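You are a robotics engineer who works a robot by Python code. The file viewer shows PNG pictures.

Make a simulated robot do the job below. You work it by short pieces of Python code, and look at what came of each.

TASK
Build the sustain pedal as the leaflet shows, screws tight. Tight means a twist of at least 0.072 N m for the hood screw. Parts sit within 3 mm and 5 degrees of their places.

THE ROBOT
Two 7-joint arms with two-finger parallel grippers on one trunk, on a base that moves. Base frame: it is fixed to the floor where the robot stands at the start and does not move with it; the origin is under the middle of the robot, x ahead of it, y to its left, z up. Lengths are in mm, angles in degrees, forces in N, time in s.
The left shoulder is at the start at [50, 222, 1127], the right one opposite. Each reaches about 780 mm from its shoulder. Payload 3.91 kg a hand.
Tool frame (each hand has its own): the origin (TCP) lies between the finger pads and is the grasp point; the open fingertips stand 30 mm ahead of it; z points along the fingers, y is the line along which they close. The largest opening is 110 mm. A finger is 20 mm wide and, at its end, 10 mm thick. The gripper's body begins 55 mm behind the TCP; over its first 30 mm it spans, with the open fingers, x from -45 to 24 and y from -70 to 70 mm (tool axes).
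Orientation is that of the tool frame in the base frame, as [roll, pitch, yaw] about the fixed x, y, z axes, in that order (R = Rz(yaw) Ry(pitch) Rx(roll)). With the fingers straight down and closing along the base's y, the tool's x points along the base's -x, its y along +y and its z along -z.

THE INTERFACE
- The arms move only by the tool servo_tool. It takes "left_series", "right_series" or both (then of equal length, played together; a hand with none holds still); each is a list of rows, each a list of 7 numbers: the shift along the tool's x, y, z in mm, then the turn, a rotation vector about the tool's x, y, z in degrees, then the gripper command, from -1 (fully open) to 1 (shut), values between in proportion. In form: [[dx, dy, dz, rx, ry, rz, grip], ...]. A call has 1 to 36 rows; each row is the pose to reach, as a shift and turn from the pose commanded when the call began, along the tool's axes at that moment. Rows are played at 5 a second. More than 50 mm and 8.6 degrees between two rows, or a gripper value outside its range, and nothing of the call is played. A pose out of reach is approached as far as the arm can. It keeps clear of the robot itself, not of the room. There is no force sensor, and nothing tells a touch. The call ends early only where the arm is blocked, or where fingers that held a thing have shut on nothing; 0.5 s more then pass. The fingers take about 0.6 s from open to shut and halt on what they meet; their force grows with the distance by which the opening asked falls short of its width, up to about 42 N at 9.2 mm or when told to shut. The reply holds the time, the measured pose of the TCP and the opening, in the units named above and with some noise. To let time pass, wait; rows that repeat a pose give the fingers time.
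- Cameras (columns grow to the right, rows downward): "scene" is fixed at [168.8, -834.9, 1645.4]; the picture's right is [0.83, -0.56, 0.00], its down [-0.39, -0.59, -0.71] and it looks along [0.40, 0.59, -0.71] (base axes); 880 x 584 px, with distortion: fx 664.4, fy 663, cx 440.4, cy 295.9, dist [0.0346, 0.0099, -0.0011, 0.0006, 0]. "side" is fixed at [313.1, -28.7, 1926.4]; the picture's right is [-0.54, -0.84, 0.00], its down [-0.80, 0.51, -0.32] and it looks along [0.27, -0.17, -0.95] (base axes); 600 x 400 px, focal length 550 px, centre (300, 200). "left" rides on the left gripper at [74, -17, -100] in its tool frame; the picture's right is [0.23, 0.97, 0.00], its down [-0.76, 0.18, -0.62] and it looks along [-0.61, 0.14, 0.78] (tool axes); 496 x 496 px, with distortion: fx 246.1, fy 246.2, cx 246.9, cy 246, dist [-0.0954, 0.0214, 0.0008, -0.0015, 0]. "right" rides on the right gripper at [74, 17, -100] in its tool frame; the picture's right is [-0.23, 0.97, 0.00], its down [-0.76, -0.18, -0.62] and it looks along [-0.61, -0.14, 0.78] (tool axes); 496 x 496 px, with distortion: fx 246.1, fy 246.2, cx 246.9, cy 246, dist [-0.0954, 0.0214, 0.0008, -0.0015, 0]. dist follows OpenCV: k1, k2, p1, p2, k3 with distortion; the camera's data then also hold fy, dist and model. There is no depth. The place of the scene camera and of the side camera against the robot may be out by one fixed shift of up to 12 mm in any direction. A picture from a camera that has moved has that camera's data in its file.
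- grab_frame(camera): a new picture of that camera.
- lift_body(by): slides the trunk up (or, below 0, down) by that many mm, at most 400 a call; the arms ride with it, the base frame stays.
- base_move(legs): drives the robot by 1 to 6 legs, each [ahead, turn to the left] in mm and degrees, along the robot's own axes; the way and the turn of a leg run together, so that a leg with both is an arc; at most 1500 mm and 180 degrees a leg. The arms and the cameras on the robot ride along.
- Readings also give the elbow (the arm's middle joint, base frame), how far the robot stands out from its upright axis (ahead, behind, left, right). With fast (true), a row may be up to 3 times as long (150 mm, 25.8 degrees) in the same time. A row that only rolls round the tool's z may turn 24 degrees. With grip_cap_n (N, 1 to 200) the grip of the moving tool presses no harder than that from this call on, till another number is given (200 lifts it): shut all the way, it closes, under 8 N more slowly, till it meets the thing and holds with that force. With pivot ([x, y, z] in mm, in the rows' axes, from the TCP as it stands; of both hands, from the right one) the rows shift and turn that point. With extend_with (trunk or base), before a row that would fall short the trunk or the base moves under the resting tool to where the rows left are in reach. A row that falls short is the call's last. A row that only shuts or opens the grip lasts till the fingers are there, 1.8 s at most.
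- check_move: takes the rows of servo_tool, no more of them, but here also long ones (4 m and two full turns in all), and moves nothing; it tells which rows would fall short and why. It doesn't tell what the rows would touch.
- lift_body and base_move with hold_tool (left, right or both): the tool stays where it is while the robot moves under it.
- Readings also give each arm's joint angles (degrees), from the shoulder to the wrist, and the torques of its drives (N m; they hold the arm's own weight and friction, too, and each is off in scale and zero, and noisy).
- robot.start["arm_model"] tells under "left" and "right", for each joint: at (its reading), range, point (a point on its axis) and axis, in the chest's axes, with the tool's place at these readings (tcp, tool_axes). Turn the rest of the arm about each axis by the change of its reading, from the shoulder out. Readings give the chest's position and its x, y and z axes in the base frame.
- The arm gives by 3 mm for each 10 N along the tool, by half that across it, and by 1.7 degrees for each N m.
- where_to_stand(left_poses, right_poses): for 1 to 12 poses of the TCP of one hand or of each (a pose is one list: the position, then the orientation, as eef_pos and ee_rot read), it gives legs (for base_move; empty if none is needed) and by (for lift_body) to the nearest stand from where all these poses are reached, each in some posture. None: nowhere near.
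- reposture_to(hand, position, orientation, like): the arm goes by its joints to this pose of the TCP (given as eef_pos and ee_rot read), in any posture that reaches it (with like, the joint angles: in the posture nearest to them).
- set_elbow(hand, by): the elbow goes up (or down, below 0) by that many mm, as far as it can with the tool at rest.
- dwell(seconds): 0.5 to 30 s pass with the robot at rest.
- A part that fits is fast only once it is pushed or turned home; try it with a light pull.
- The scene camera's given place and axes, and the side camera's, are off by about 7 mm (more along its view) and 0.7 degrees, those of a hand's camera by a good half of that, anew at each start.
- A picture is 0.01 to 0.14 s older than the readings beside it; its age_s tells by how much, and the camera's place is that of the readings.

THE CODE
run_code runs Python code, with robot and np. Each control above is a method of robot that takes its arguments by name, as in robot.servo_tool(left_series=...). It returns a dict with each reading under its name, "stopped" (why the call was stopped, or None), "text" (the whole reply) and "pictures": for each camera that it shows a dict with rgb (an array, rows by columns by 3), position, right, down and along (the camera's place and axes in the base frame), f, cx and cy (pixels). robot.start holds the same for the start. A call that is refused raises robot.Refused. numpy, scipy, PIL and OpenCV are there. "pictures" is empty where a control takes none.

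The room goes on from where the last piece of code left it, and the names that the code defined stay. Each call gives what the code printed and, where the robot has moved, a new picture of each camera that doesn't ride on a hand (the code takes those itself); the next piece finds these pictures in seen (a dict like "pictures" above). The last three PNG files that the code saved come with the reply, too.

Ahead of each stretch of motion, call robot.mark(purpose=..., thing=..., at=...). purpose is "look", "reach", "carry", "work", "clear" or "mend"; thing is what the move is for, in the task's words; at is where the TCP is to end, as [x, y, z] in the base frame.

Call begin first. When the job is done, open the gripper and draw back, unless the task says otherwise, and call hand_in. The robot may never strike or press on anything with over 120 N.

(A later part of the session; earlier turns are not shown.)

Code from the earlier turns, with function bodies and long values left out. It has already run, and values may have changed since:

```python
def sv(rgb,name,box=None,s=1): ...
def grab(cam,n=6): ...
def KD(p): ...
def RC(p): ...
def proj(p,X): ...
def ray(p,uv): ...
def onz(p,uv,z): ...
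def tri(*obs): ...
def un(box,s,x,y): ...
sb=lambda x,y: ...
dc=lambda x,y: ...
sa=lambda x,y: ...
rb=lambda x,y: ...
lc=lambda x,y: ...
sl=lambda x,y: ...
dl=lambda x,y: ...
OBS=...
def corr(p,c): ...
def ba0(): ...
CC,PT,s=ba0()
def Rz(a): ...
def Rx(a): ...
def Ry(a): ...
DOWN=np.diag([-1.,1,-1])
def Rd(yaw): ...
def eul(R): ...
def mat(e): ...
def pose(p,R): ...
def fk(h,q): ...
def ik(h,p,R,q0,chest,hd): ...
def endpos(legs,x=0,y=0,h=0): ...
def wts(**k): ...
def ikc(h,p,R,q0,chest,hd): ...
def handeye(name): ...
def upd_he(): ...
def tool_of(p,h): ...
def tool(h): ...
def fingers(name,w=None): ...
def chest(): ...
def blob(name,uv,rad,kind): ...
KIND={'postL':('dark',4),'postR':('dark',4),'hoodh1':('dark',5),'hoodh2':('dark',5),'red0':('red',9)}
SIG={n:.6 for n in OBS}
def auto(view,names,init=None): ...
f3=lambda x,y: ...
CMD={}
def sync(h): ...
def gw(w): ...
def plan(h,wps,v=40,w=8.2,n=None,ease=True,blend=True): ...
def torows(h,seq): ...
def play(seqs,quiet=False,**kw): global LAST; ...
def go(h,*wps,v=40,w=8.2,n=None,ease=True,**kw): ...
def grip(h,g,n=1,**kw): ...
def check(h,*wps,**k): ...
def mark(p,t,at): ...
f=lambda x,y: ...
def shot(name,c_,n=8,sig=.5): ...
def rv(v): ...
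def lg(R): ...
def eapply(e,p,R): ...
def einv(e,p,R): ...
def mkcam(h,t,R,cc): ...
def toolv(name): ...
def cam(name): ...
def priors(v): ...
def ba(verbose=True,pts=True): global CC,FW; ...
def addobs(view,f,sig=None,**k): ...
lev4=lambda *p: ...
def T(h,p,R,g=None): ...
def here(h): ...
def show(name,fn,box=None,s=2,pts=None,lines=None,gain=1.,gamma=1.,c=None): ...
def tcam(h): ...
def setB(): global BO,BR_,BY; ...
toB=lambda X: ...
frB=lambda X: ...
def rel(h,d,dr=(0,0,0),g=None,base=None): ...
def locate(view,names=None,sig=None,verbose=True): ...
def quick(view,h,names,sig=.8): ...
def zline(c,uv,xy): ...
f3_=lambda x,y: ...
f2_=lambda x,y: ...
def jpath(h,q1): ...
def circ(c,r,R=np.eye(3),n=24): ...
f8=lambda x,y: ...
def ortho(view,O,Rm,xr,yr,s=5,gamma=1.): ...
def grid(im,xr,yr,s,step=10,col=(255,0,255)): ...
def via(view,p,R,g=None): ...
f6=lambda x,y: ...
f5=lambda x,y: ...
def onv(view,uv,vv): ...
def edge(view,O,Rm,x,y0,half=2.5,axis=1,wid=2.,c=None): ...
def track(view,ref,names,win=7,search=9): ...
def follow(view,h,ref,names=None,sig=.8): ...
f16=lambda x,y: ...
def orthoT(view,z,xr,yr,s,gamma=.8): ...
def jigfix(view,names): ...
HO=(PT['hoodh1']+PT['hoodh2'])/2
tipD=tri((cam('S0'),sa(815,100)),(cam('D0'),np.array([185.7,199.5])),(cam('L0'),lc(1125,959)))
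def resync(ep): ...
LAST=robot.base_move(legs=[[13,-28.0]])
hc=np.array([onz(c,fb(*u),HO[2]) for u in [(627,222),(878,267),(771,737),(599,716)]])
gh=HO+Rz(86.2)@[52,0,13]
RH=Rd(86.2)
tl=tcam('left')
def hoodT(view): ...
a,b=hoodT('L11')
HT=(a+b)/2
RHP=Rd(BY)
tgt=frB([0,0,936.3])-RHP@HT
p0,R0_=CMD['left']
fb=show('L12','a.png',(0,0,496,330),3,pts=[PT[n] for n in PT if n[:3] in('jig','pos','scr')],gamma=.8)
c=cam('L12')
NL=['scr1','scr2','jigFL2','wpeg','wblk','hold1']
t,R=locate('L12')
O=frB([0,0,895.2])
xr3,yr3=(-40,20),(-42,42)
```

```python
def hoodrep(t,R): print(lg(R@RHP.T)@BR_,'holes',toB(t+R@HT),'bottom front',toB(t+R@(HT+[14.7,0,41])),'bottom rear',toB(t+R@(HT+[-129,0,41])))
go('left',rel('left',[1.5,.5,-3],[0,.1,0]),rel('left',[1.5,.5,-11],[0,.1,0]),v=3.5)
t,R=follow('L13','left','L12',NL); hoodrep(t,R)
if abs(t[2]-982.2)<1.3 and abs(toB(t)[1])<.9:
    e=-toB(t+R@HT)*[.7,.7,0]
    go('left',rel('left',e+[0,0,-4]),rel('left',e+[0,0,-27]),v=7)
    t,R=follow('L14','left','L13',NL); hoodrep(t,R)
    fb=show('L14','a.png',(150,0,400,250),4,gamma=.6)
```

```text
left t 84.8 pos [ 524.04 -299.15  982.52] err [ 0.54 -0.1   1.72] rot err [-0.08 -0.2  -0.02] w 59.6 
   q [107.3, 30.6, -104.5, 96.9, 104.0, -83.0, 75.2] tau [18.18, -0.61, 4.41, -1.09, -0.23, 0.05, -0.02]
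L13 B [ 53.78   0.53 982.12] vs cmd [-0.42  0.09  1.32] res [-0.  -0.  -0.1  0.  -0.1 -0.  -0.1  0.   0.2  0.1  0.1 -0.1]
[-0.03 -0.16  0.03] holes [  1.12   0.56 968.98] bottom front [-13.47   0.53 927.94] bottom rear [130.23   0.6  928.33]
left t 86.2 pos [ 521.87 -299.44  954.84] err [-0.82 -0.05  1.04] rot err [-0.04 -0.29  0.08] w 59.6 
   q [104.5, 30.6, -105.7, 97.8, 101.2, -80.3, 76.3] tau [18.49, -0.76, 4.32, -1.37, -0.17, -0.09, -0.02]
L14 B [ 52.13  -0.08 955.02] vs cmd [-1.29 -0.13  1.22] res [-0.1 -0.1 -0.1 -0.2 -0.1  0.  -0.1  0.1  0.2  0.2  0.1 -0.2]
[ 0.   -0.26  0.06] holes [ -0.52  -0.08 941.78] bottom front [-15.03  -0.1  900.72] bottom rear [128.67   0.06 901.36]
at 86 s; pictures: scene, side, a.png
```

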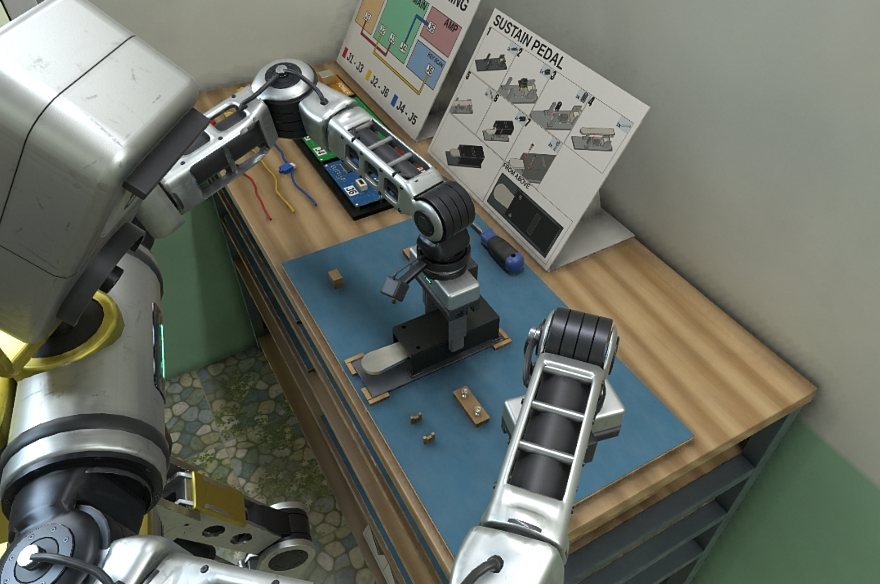

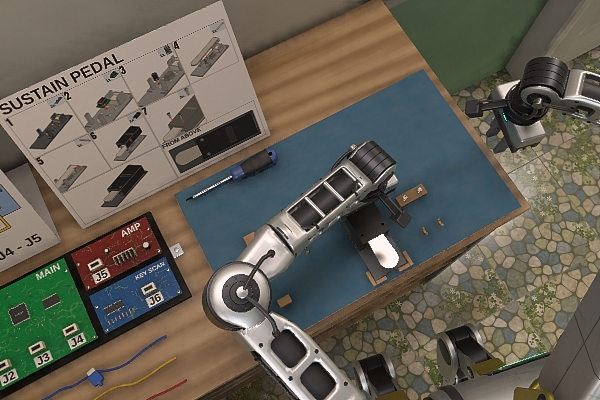

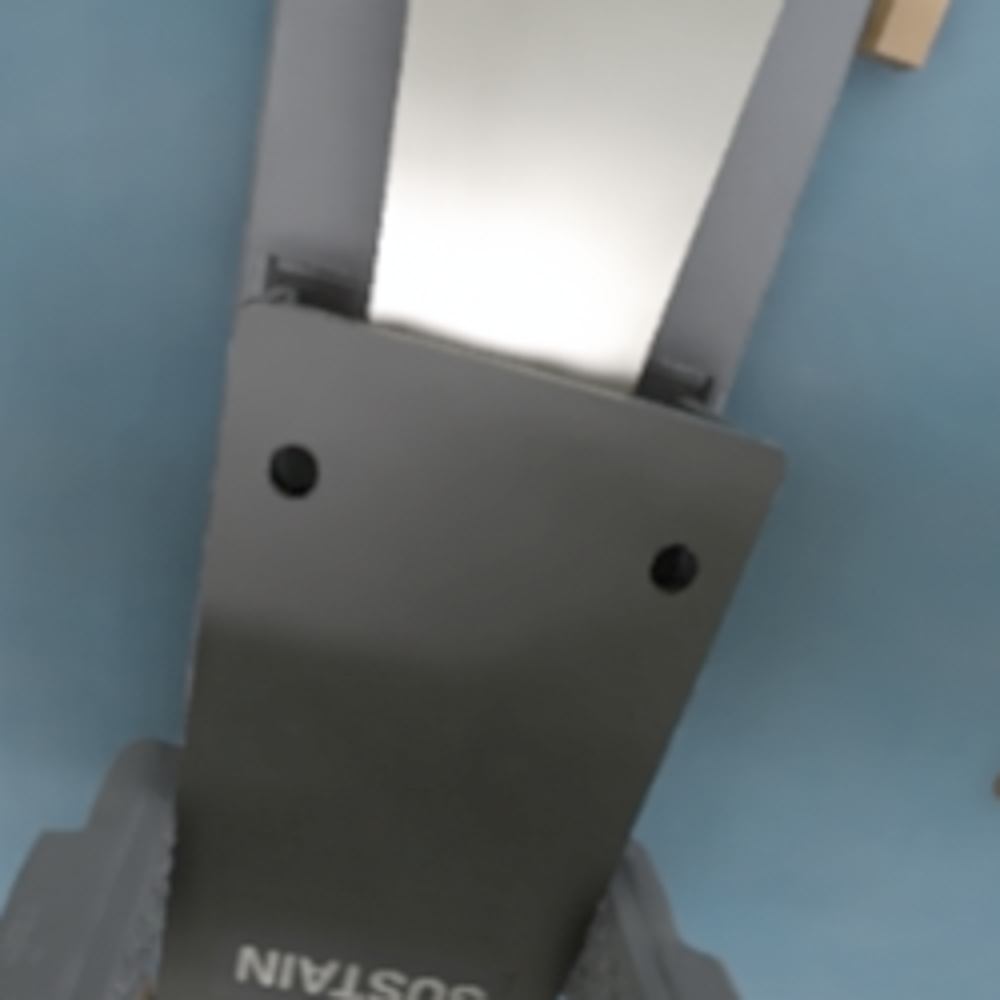

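```python
go('left',rel('left',[.35,0,-2],[0,.15,0]),rel('left',[.35,0,-8.3],[0,.15,0]),v=2.5)
t,R=follow('L15','left','L14',NL); hoodrep(t,R)
a,b=hoodT('L15'); print(a,b)
fb=show('L15','a.png',(195,50,355,170),8,gamma=.5)
S2=shot('S2','scene'); show('S2','b.png',(340,280,520,410),7,gamma=.7)
```

```text
left t 87.3 pos [ 522.36 -299.68  948.73] err [-0.68 -0.27  3.23] rot err [ 0.17 -0.09  0.07] w 59.6 
   q [104.8, 30.1, -107.2, 97.3, 101.7, -79.2, 75.8] tau [15.13, -0.48, 3.7, -0.36, -0.35, 0.24, 0.1]
L15 B [ 52.84  -0.2  949.59] vs cmd [-0.94 -0.25  4.09] res [-0.1 -0.3 -0.2 -0.  -0.2  0.   0.1  0.1  0.3  0.2  0.1 -0.2]
[0.14 0.13 0.07] holes [  0.1   -0.17 936.71] bottom front [-14.69  -0.09 895.74] bottom rear [129.01   0.08 895.42]
[52.8 21.9 13. ] [ 52.74 -21.69  13.  ]
at 87 s; pictures: scene, side, a.png, b.png
```

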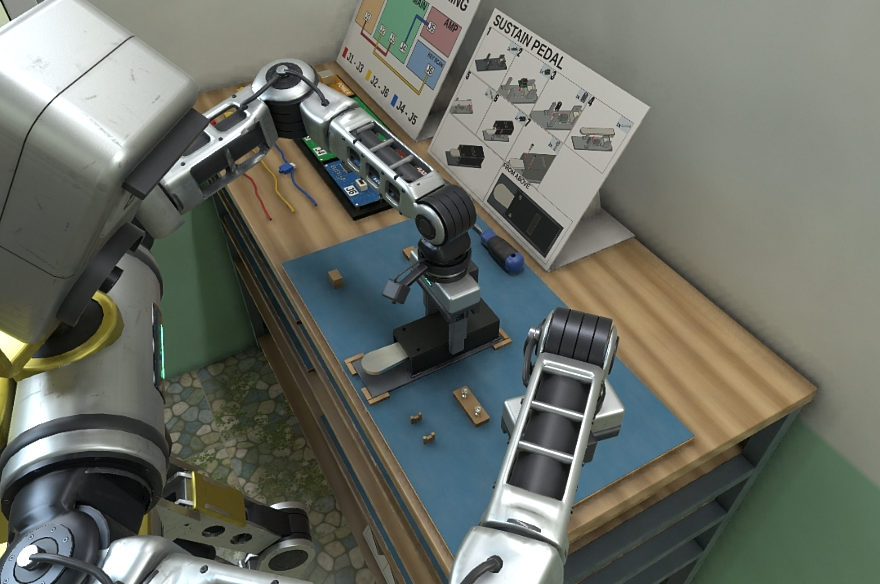

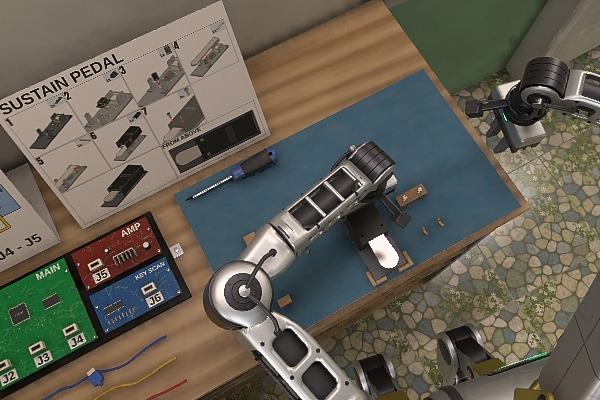

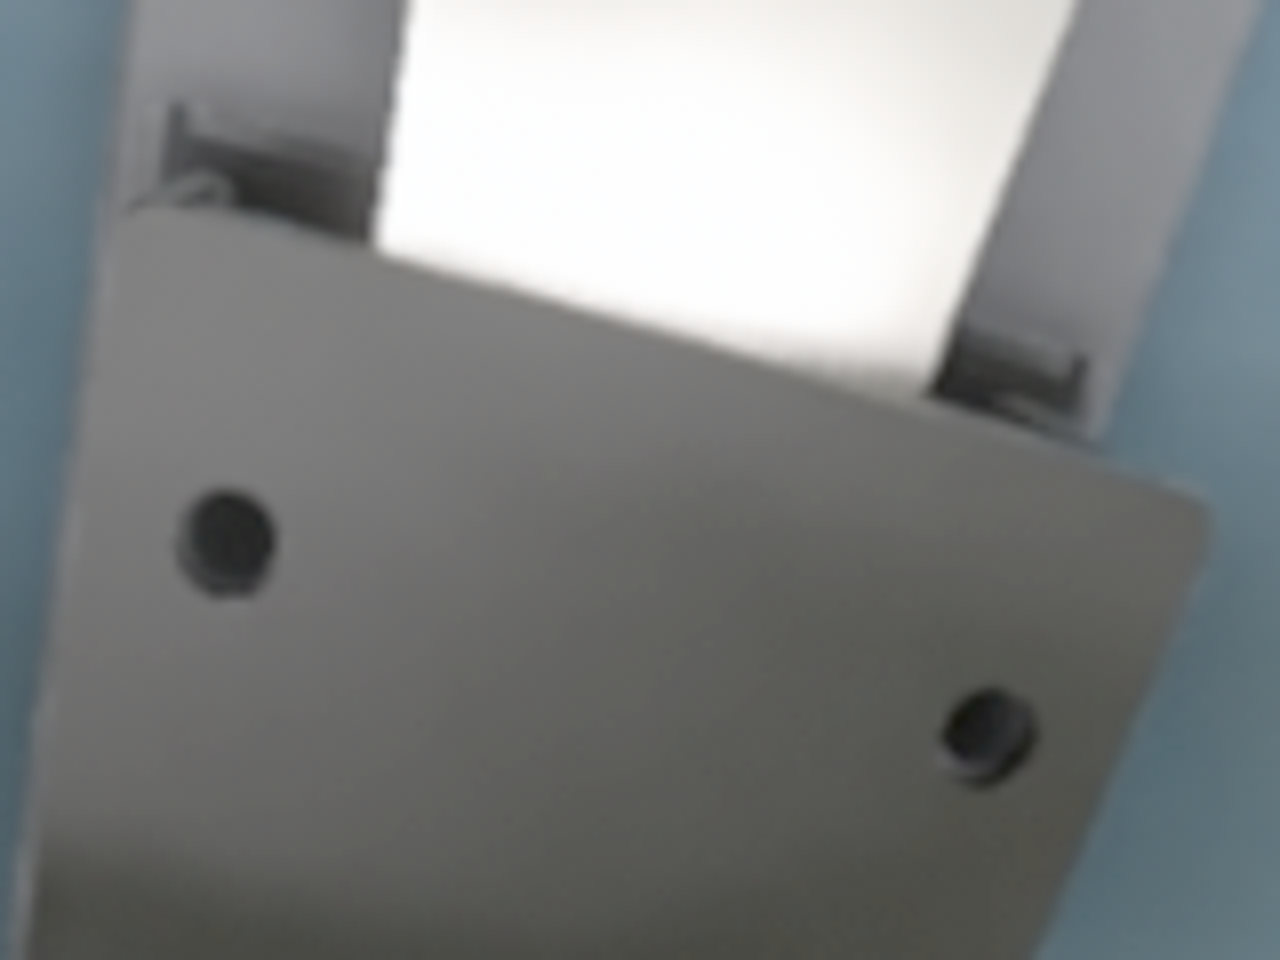

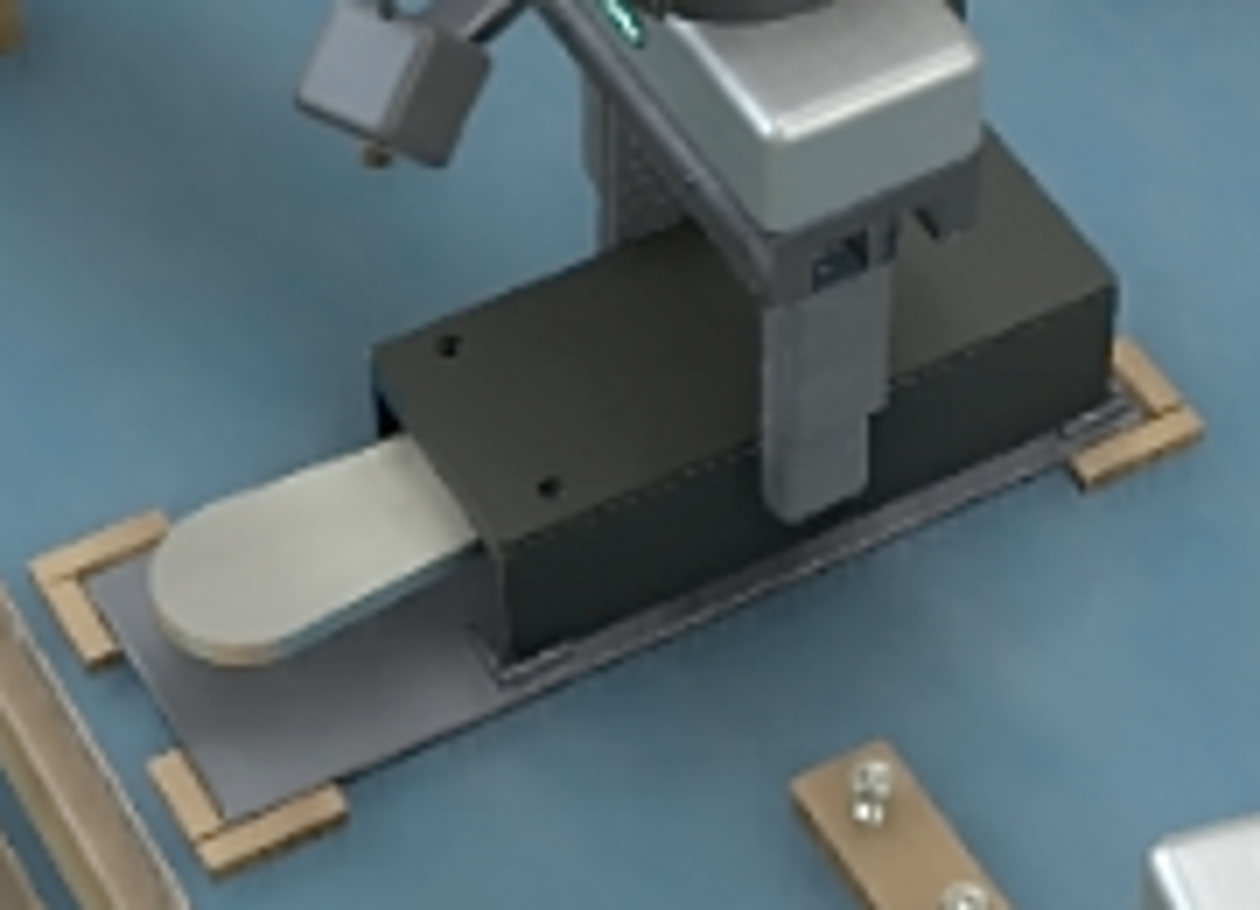

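```python
mark('clear','hood',frB([53,0,985]))
go('left',rel('left',[0,0,3],g=gw(72)),n=2,quiet=True)
go('left',rel('left',[0,0,36],g=gw(74)),v=25,quiet=True)
t,R=follow('L16','left','L13',NL)
Dtip=tipD[0].copy(); Dtip[2]=893.5; DR=Rz(85.6)@Ry(4.3); RDg=DR@DOWN
gd=Dtip+DR@[-116,0,0]
RS=Rd(BY); s1=PT['scr1'].copy(); s2=PT['scr2'].copy()
mark('reach','hood screw',[s1[0],s1[1],938])
sL=plan('left',[T('left',frB([75,25,1005]),Rd(10),gw(66)),T('left',gd+[-20,-10,100],Rd(76),gw(54)),T('left',gd+DR@[0,0,75],RDg)],v=40)
sR=plan('right',[T('right',[s1[0],s1[1]-25,985],rv([0,0,-12])@RS),T('right',[s1[0],s1[1],958],RS)],v=40)
play({'left':sL,'right':sR})
shot('R28','right',sig=.8); shot('L17','left',sig=.8)
fb=show('R28','a.png',(0,0,496,330),3,pts=[PT[n] for n in PT if n[:3] in('jig','scr','hol')],gamma=.8)
fc=show('L17','b.png',(0,0,496,330),3,lines=[[Dtip,Dtip+DR@[-202,0,0]]],gamma=.8)
```

```text
L16 B [ 52.4   -0.04 984.51] vs cmd [-1.37 -0.1   0.01] res [-0.1  0.  -0.  -0.  -0.2  0.  -0.  -0.   0.3  0.1  0.1 -0.2]
left t 92.6 pos [ 718.25 -140.35  976.66] err [ 2.27  1.9  -0.33] rot err [ 0.01  0.08 -0.14] w 55.5 
   q [101.9, 32.0, -110.8, 45.3, 111.3, -85.6, 111.7] tau [22.68, -1.56, 3.34, -1.2, -0.16, -0.06, 0.02]
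right t 92.6 pos [ 492.1  -392.58  958.75] err [-0.85  2.79  0.75] rot err [ 0.45 -0.1   0.28] w 23.9 
   q [95.9, 11.3, -93.8, 85.3, -83.9, 87.6, -118.3] tau [11.43, -0.12, 4.77, -1.18, 0.1, 0.07, 0.02]
at 93 s; pictures: scene, side, a.png, b.png
```

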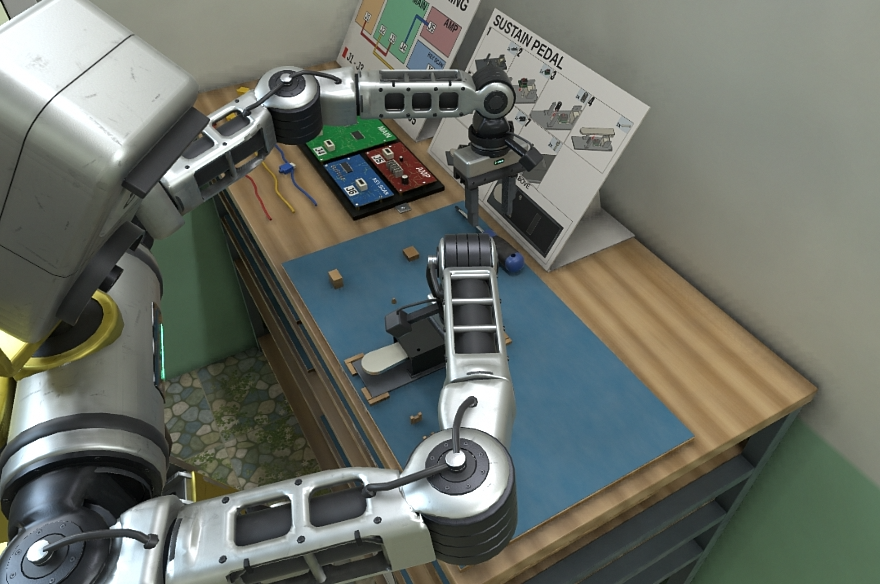

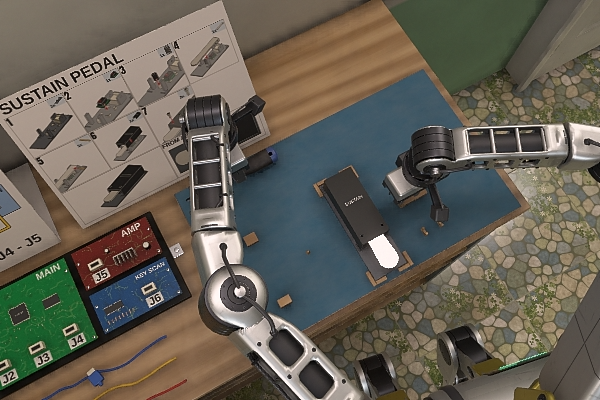

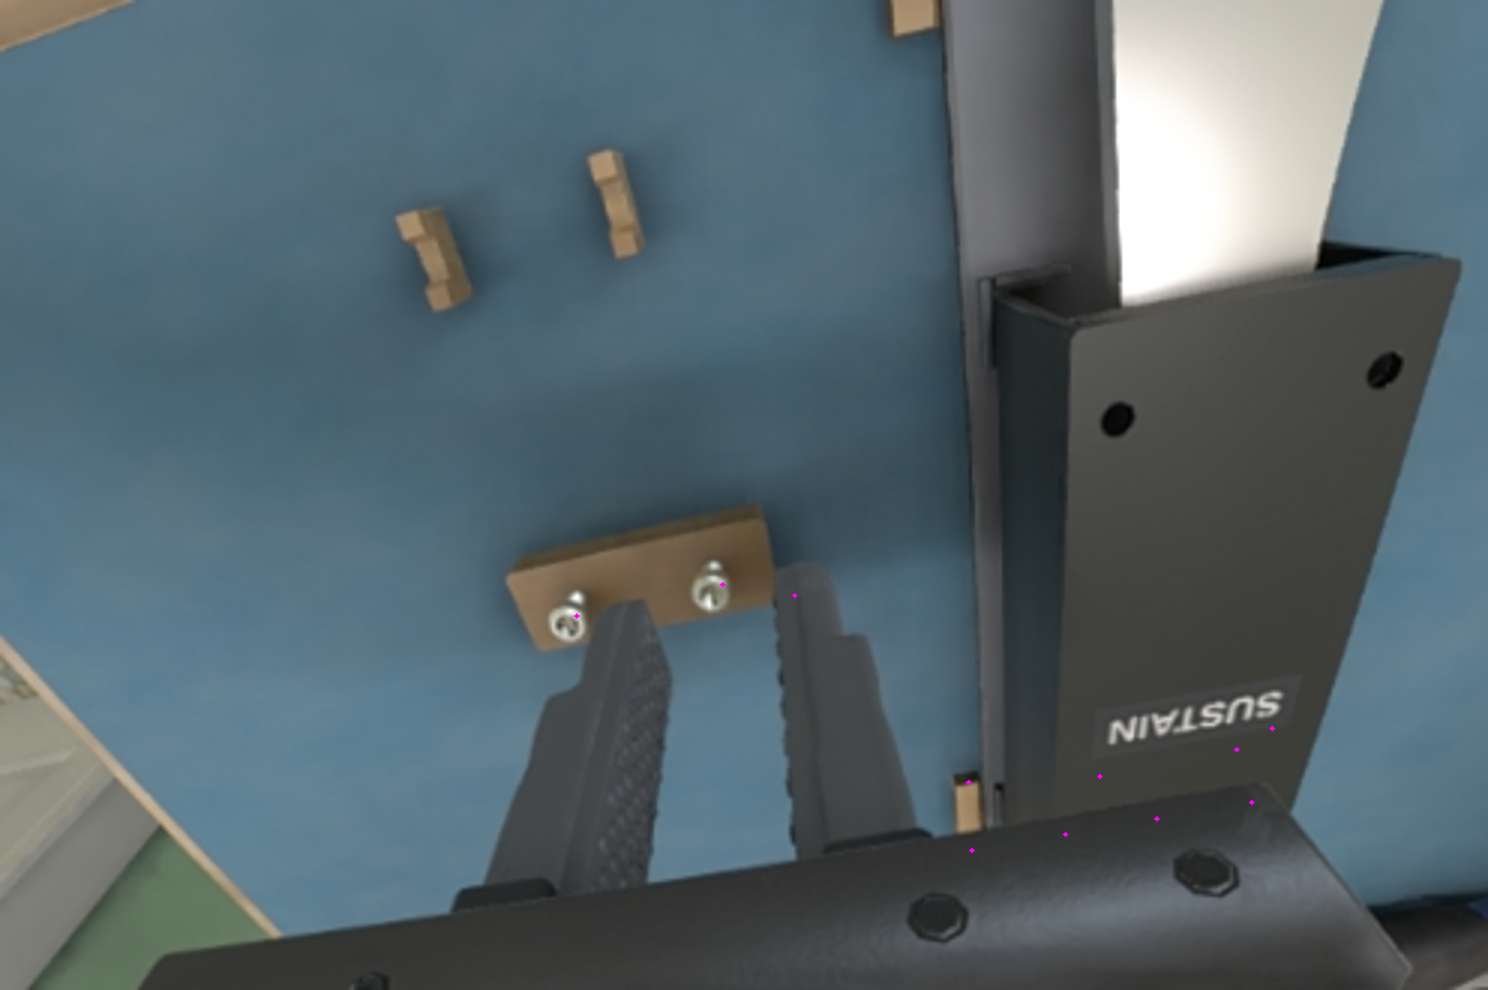

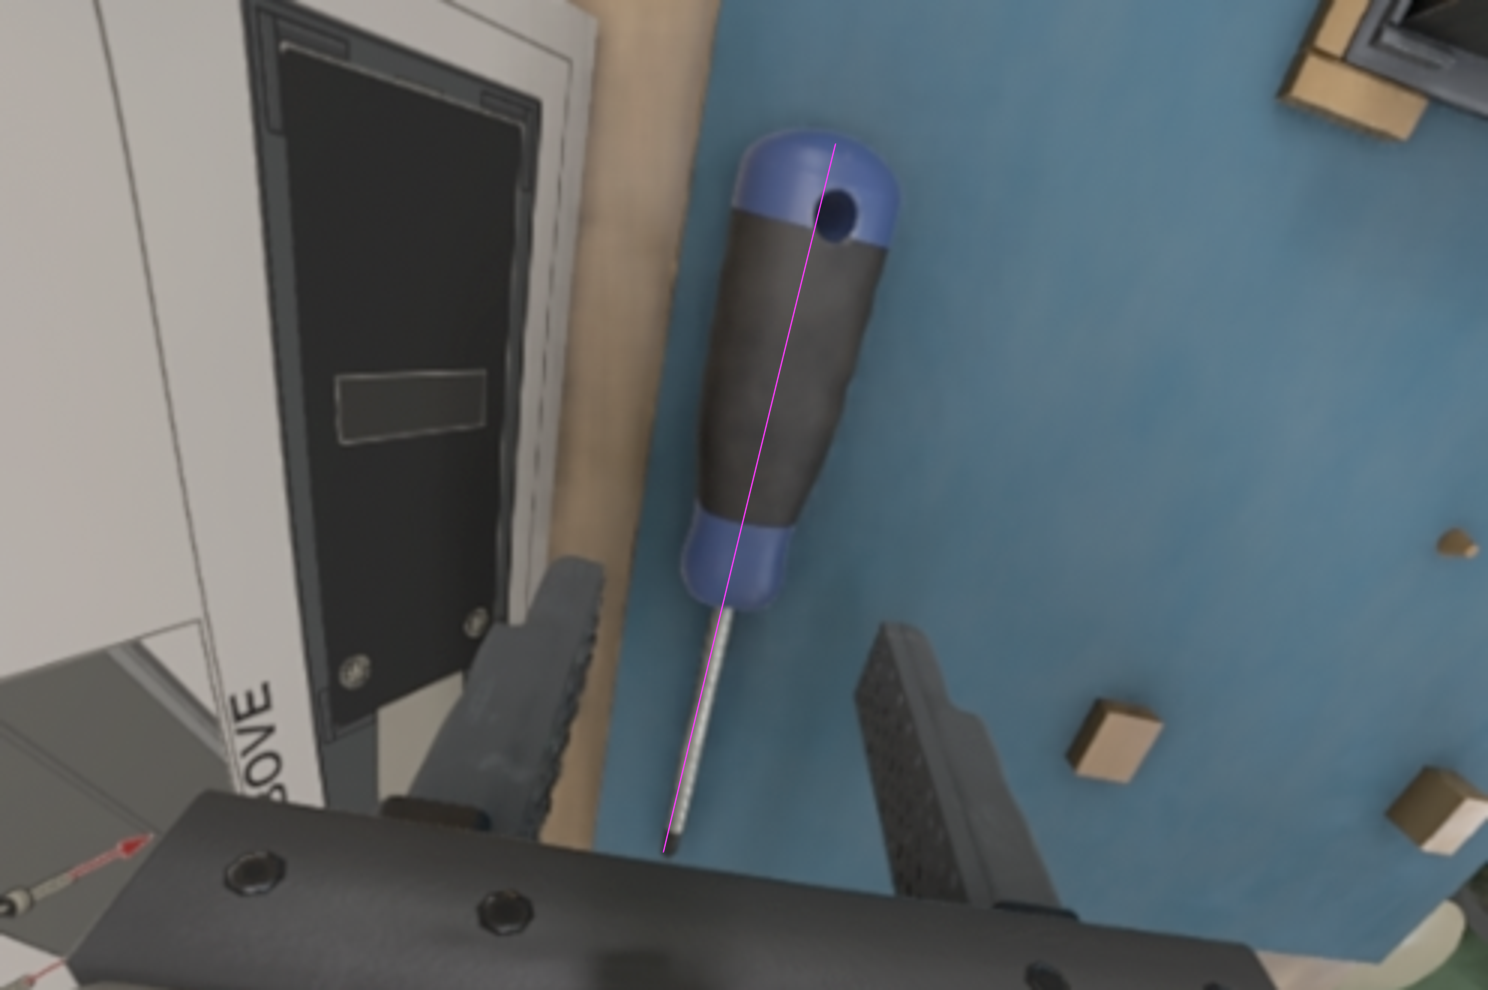

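```python
c=cam('L16')
for n,v_ in (('hL',21.8),('hR',-22)):
    u=blob('L16',proj(c,frB([0,v_,936.5]))[0],7.5,'dark'); PT[n]=onz(c,u,936.5); OBS[n]={'L16':u}; SIG[n]=.25; KIND[n]=('dark',4.6); print(n,toB(PT[n]))
addobs('R28',fb,hL=(1384,369),hR=(1118,419),scr1=(711,594),scr2=(568,625),jigBR2=(954,787))
auto('R28',['hL','hR']); t,R=locate('R28'); print(lg(R@RS.T))
ln=lambda s:[circ(s,4.5),circ(s-[0,0,4],4.5),circ(s-[0,0,11.4],2.5)]
show('R28','a.png',(170,175,260,225),14,lines=ln(s1)+ln(s2))
show('L5','b.png',(0,110,110,160),12,lines=ln(s1)+ln(s2))
show('R20','c.png',(135,230,195,295),14,lines=ln(s1)+ln(s2))
```

```text
hL [  0.25  21.68 936.5 ]
hR [  0.07 -22.07 936.5 ]
R28 hL [0.1 0.4]; R28 hR [-0.3  0.1]; 
R28 B [ 27.89 -94.79 958.68] vs cmd [-2.14  2.88  0.68] res [-0.2 -0.  -0.5 -0.2  0.4 -0.1  0.   0.1 -0.1 -0.1]
[ 0.36 -0.15  0.27]
at 93 s; pictures: a.png, b.png, c.png
```

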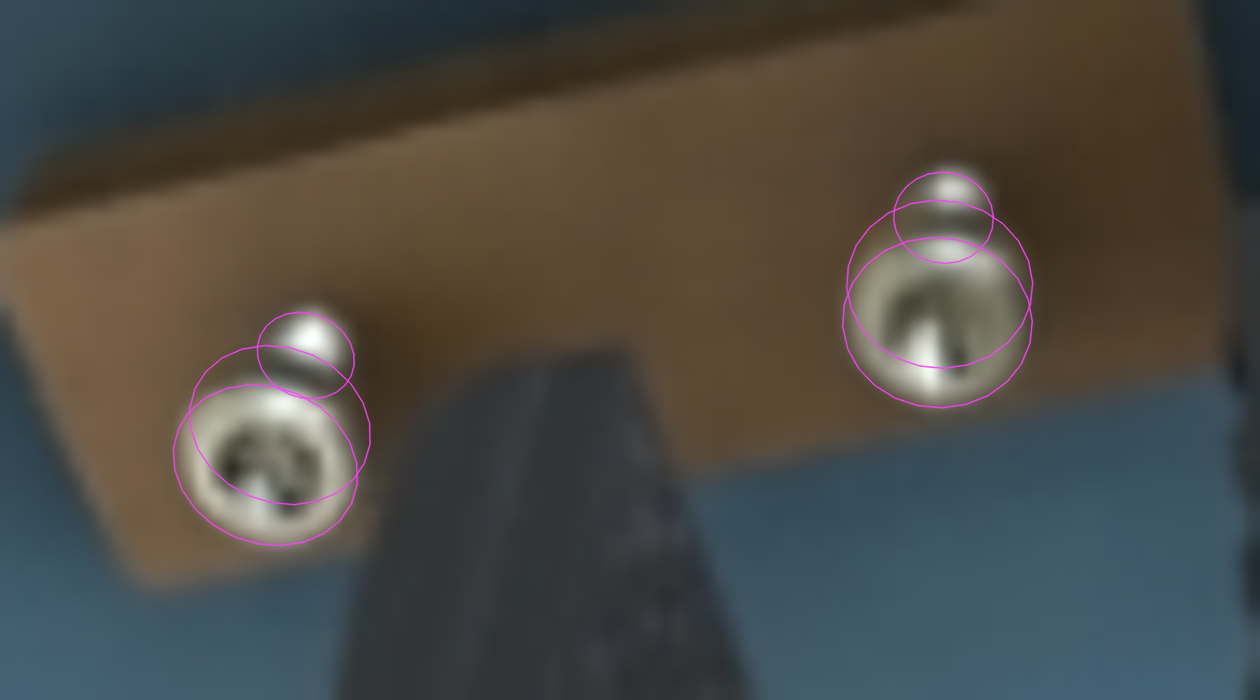

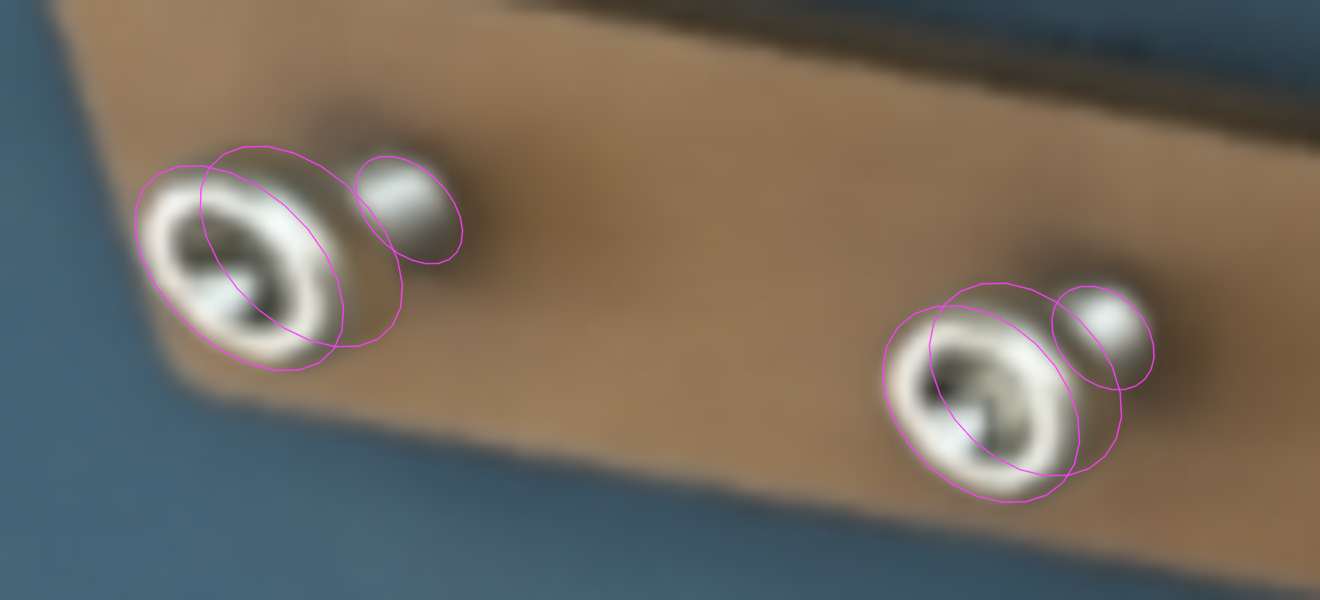

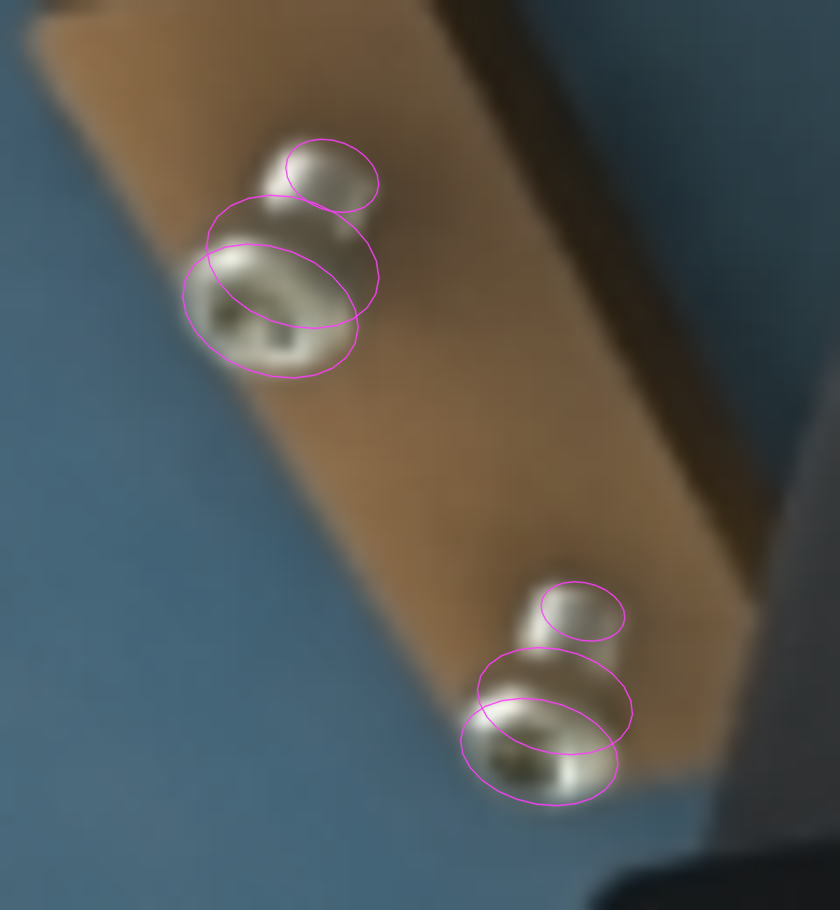

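```python
AX=np.array([-.7,-.4,31.9])
g1=s1-[0,0,3.8]-RS@AX
e=via('R28',g1,RS,gw(17))
go('right',(e[0]+[0,0,10],e[1],gw(18)),e,v=7)
NS=['hL','hR','scr2','scr1']
t,R=follow('R29','right','R28',NS); print('screw in tool',R.T@(s1-t)-AX,lg(R@RS.T))
show('R29','a.png',(190,170,290,250),11,lines=ln(s1))
```

```text
right t 94.2 pos [ 493.95 -396.81  939.11] err [-0.27  1.13  2.2 ] rot err [ 0.13  0.15 -0.11] w 17.3 
   q [94.1, 11.2, -95.3, 84.6, -85.5, 86.3, -118.2] tau [11.88, -0.08, 4.83, -0.98, 0.13, 0.06, -0.06]
  lost scr1 0.73083246
  lost scr1 0.72653836
R29 B [ 29.93 -98.67 938.45] vs cmd [-1.55  1.48  1.54] res [-0.2 -0.7  0.   0. ]
screw in tool [ 0.43  1.58 -2.94] [-0.34  0.37 -0.36]
at 94 s; pictures: scene, side, a.png
```

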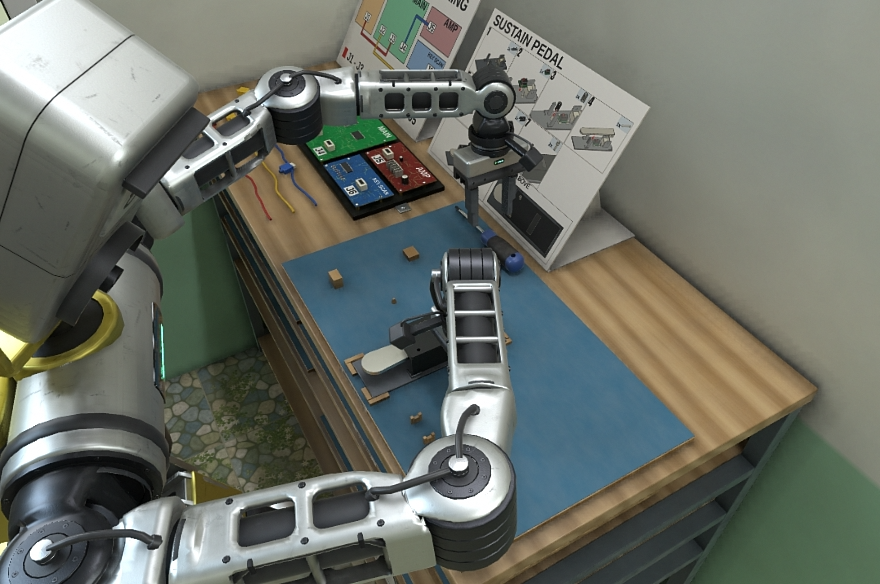

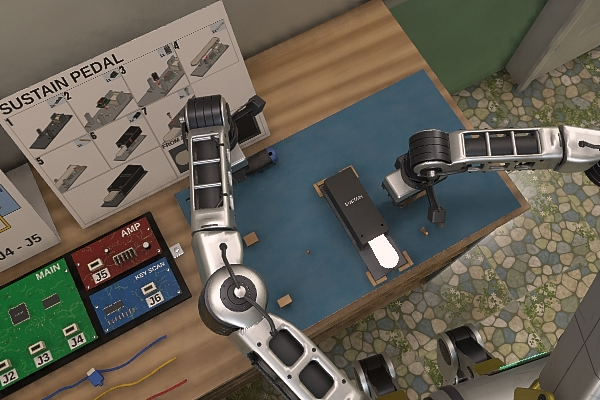

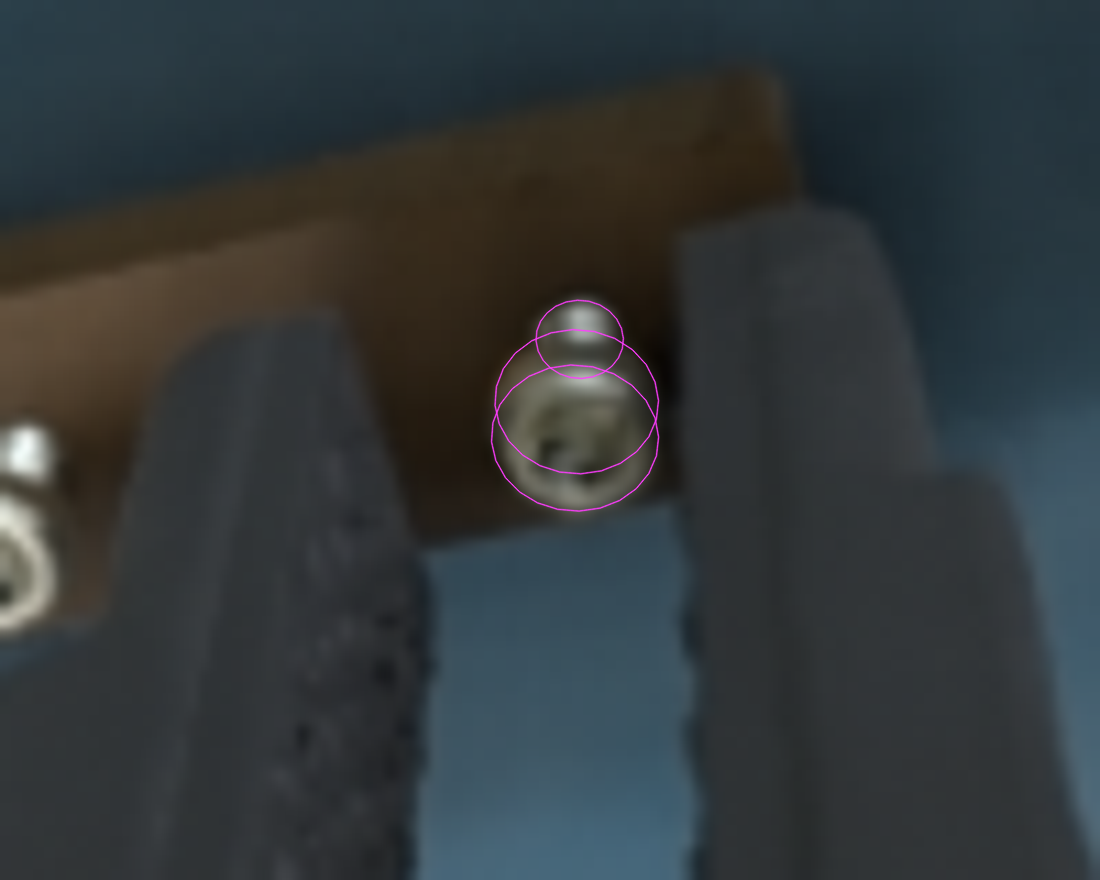

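```python
go('right',rel('right',[-.3,1.3,-1.3],[.15,-.15,0]),n=2,quiet=True)
grip('right',1.,grip_cap_n=22)
t,R=follow('R30','right','R29',['hR','scr2']); print('screw in tool',R.T@(s1-t)-AX,lg(R@RS.T)); ST=R.T@(s1-t); SD=R.T@[0,0,-1]
mark('carry','hood screw',PT['hL']+[0,0,38])
if 6<LAST['right_width']<10:
    over=PT['hL']+[0,0,19.4+3.5]-RS@ST
    e=via('R30',over,RS)
    go('right',rel('right',[0,0,14]),rel('right',[-3,12,52]),(e[0]+BR_@[3,-14,8],e[1]),e,v=16)
    t,R=follow('R31','right','R28',['hL','hR'])
    fa=show('R31','a.png',(190,160,290,240),11,lines=[circ(t+R@ST,4.5),circ(t+R@(ST+19.4*SD),2.5),circ(PT['hL'],2.8)],gamma=.7)
    show('R31','b.png',(0,0,496,330),2.5,gamma=.8)
    print('tip',toB(t+R@(ST+19.4*SD)),'hole',toB(PT['hL']))
```

```text
right t 95.8 pos [ 493.82 -395.39  936.04] err [-0.18  1.23  0.44] rot err [ 0.44 -0.01 -0.1 ] w 8.3 
   q [93.8, 11.3, -95.4, 84.8, -85.9, 85.7, -118.1] tau [11.33, 0.02, 4.71, -0.5, 0.06, 0.0, -0.04]
R30 B [ 30.18 -97.2  936.06] vs cmd [-1.    1.65  0.45] res [-0.3 -0.4  0.   0. ]
screw in tool [ 0.84 -0.15 -5.33] [ 0.17 -0.01 -0.35]
right t 98.5 pos [ 471.65 -274.1   984.82] err [-0.47  1.41 -0.7 ] rot err [ 0.47  0.11 -0.02] w 8.3 
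   q [98.6, -7.4, -90.8, 75.6, -81.2, 90.4, -108.8] tau [10.33, 1.61, 4.54, -1.02, -0.03, -0.08, 0.02]
  lost hL 0.442012
  lost hL 0.27717188
R31 B [  0.61  20.52 985.58] vs cmd [-0.78 -0.06  0.06] res [-0. -0.]
tip [  0.34  19.94 939.61] hole [  0.25  21.68 936.5 ]
at 99 s; pictures: scene, side, a.png, b.png
```

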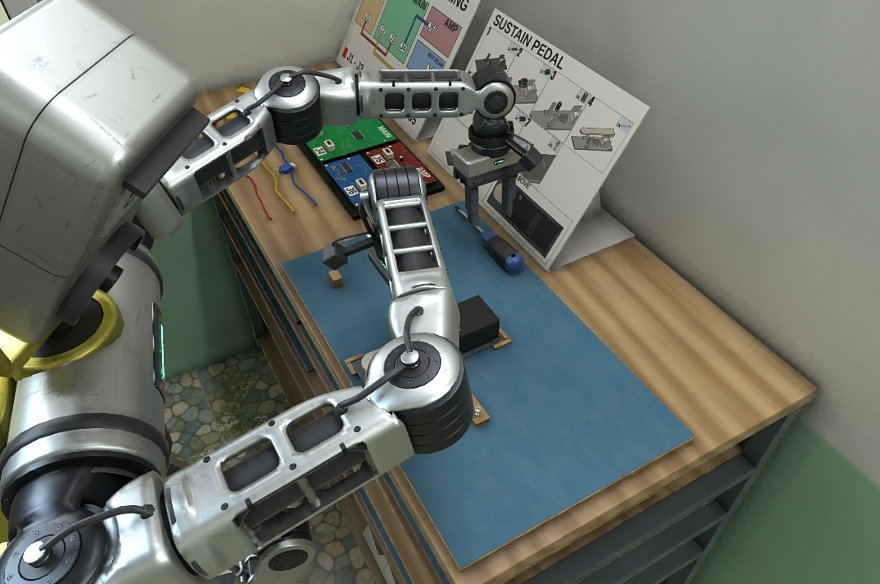

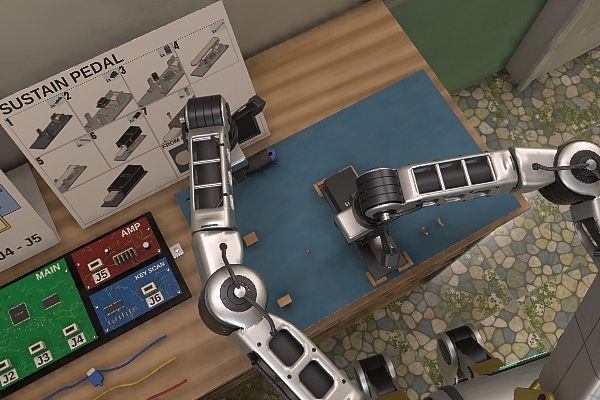

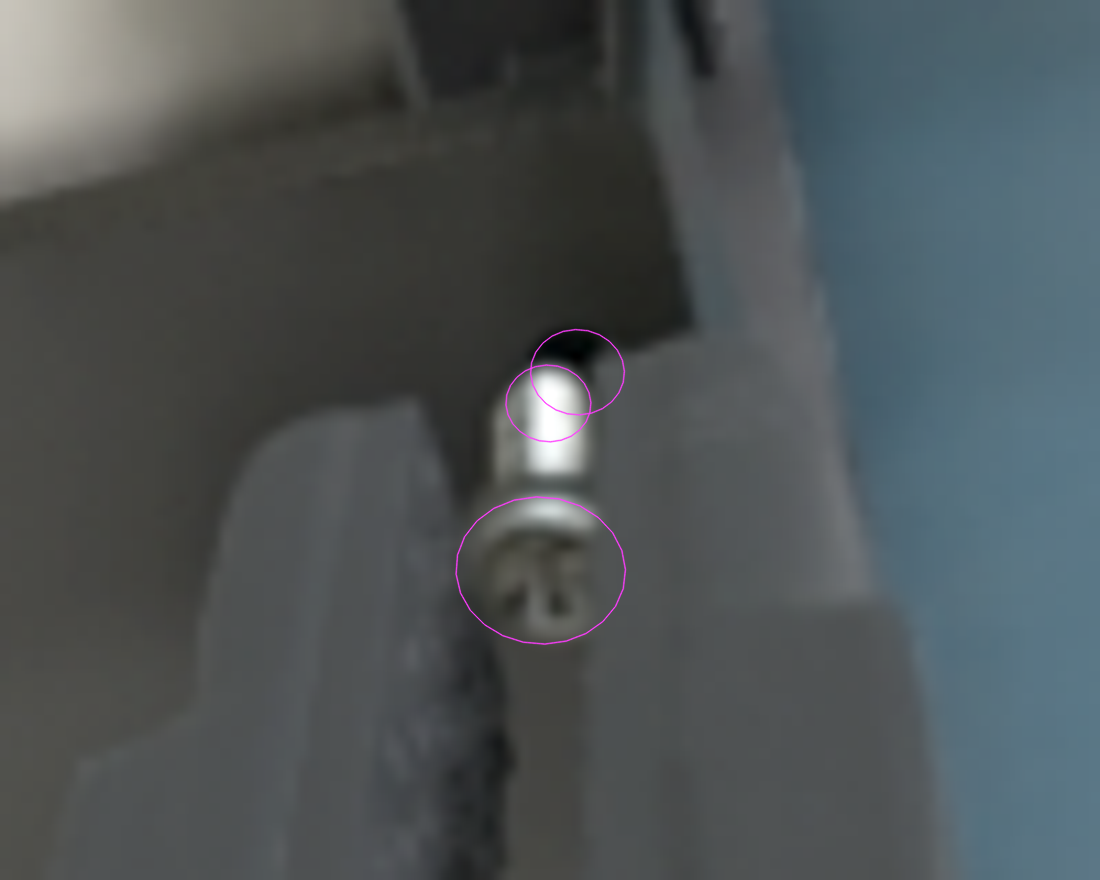

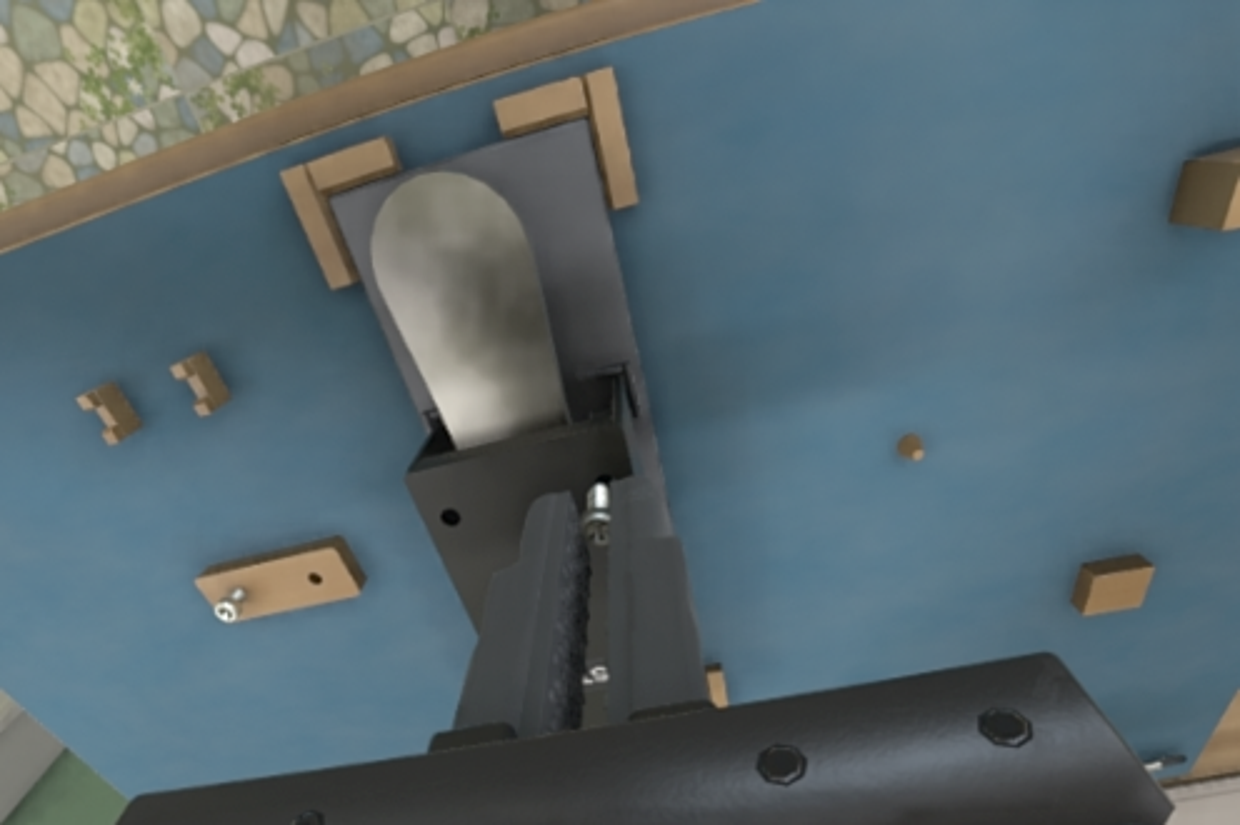

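```python
addobs('R31',f16,jigFL=(612,66),jigFR=(279,174),jigFL2=(639,203),scr2=(225,612))
PT['jigFR2']=frB([-58,-44.3,896.15]); SIG['jigFR2']=.5; OBS['jigFR2']={'R31':f16(332,290)}
locate('R31'); jigfix('R31',['jigFL','jigFR']); t,R=locate('R31')
tip=t+R@(ST+19.4*SD); e=(toB(PT['hL'])-toB(tip))*[1,1,0]+[-.1,.1,0]; print('tip',toB(tip),e,lg(R@RS.T))
NH=['hR','jigFL','jigFR','jigFL2','jigFR2']
if np.abs(e).max()<2.5:
    go('right',rel('right',e+[0,0,-1.3]),n=2)
    t,R=follow('R32','right','R31',NH); tip=t+R@(ST+19.4*SD); print('tip',toB(tip),lg(R@RS.T))
    fa=show('R32','a.png',(210,175,270,230),16,lines=[circ(tip,2.5),circ(PT['hL'],2.8)],gamma=.6)
```

```text
R31 B [  0.58  20.57 985.56] vs cmd [-0.8  -0.    0.03] res [ 0.4 -0.  -0.8 -0.2  0.2 -0.8  0.2  2.1 -0.1  0.1  0.3 -0.2]
jigFL [ 0.  -0.1] jigFR [-0.2 -0.8] 
R31 B [  0.67  20.51 985.41] vs cmd [-0.71 -0.06 -0.11] res [ 0.3 -0.  -0.7 -0.3  0.3 -0.2  0.2  1.9 -0.1  0.1  0.2 -0.3]
tip [  0.41  19.95 939.44] [-0.26  1.83  0.  ] [0.05 0.15 0.06]
right t 99.2 pos [ 472.4  -273.09  985.41] err [0.42 0.57 1.19] rot err [0.43 0.06 0.11] w 8.3 
   q [98.5, -7.6, -90.9, 75.4, -81.3, 90.2, -108.8] tau [10.2, 0.95, 4.65, -1.46, 0.02, -0.03, -0.07]
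R32 B [  0.41  22.39 984.47] vs cmd [-0.72 -0.02  0.24] res [-0.7 -0.1  0.4 -0.3  0.3  2.  -0.2  0.   0.3 -0.5]
tip [  0.25  21.8  938.5 ] [0.03 0.02 0.16]
at 99 s; pictures: scene, side, a.png
```

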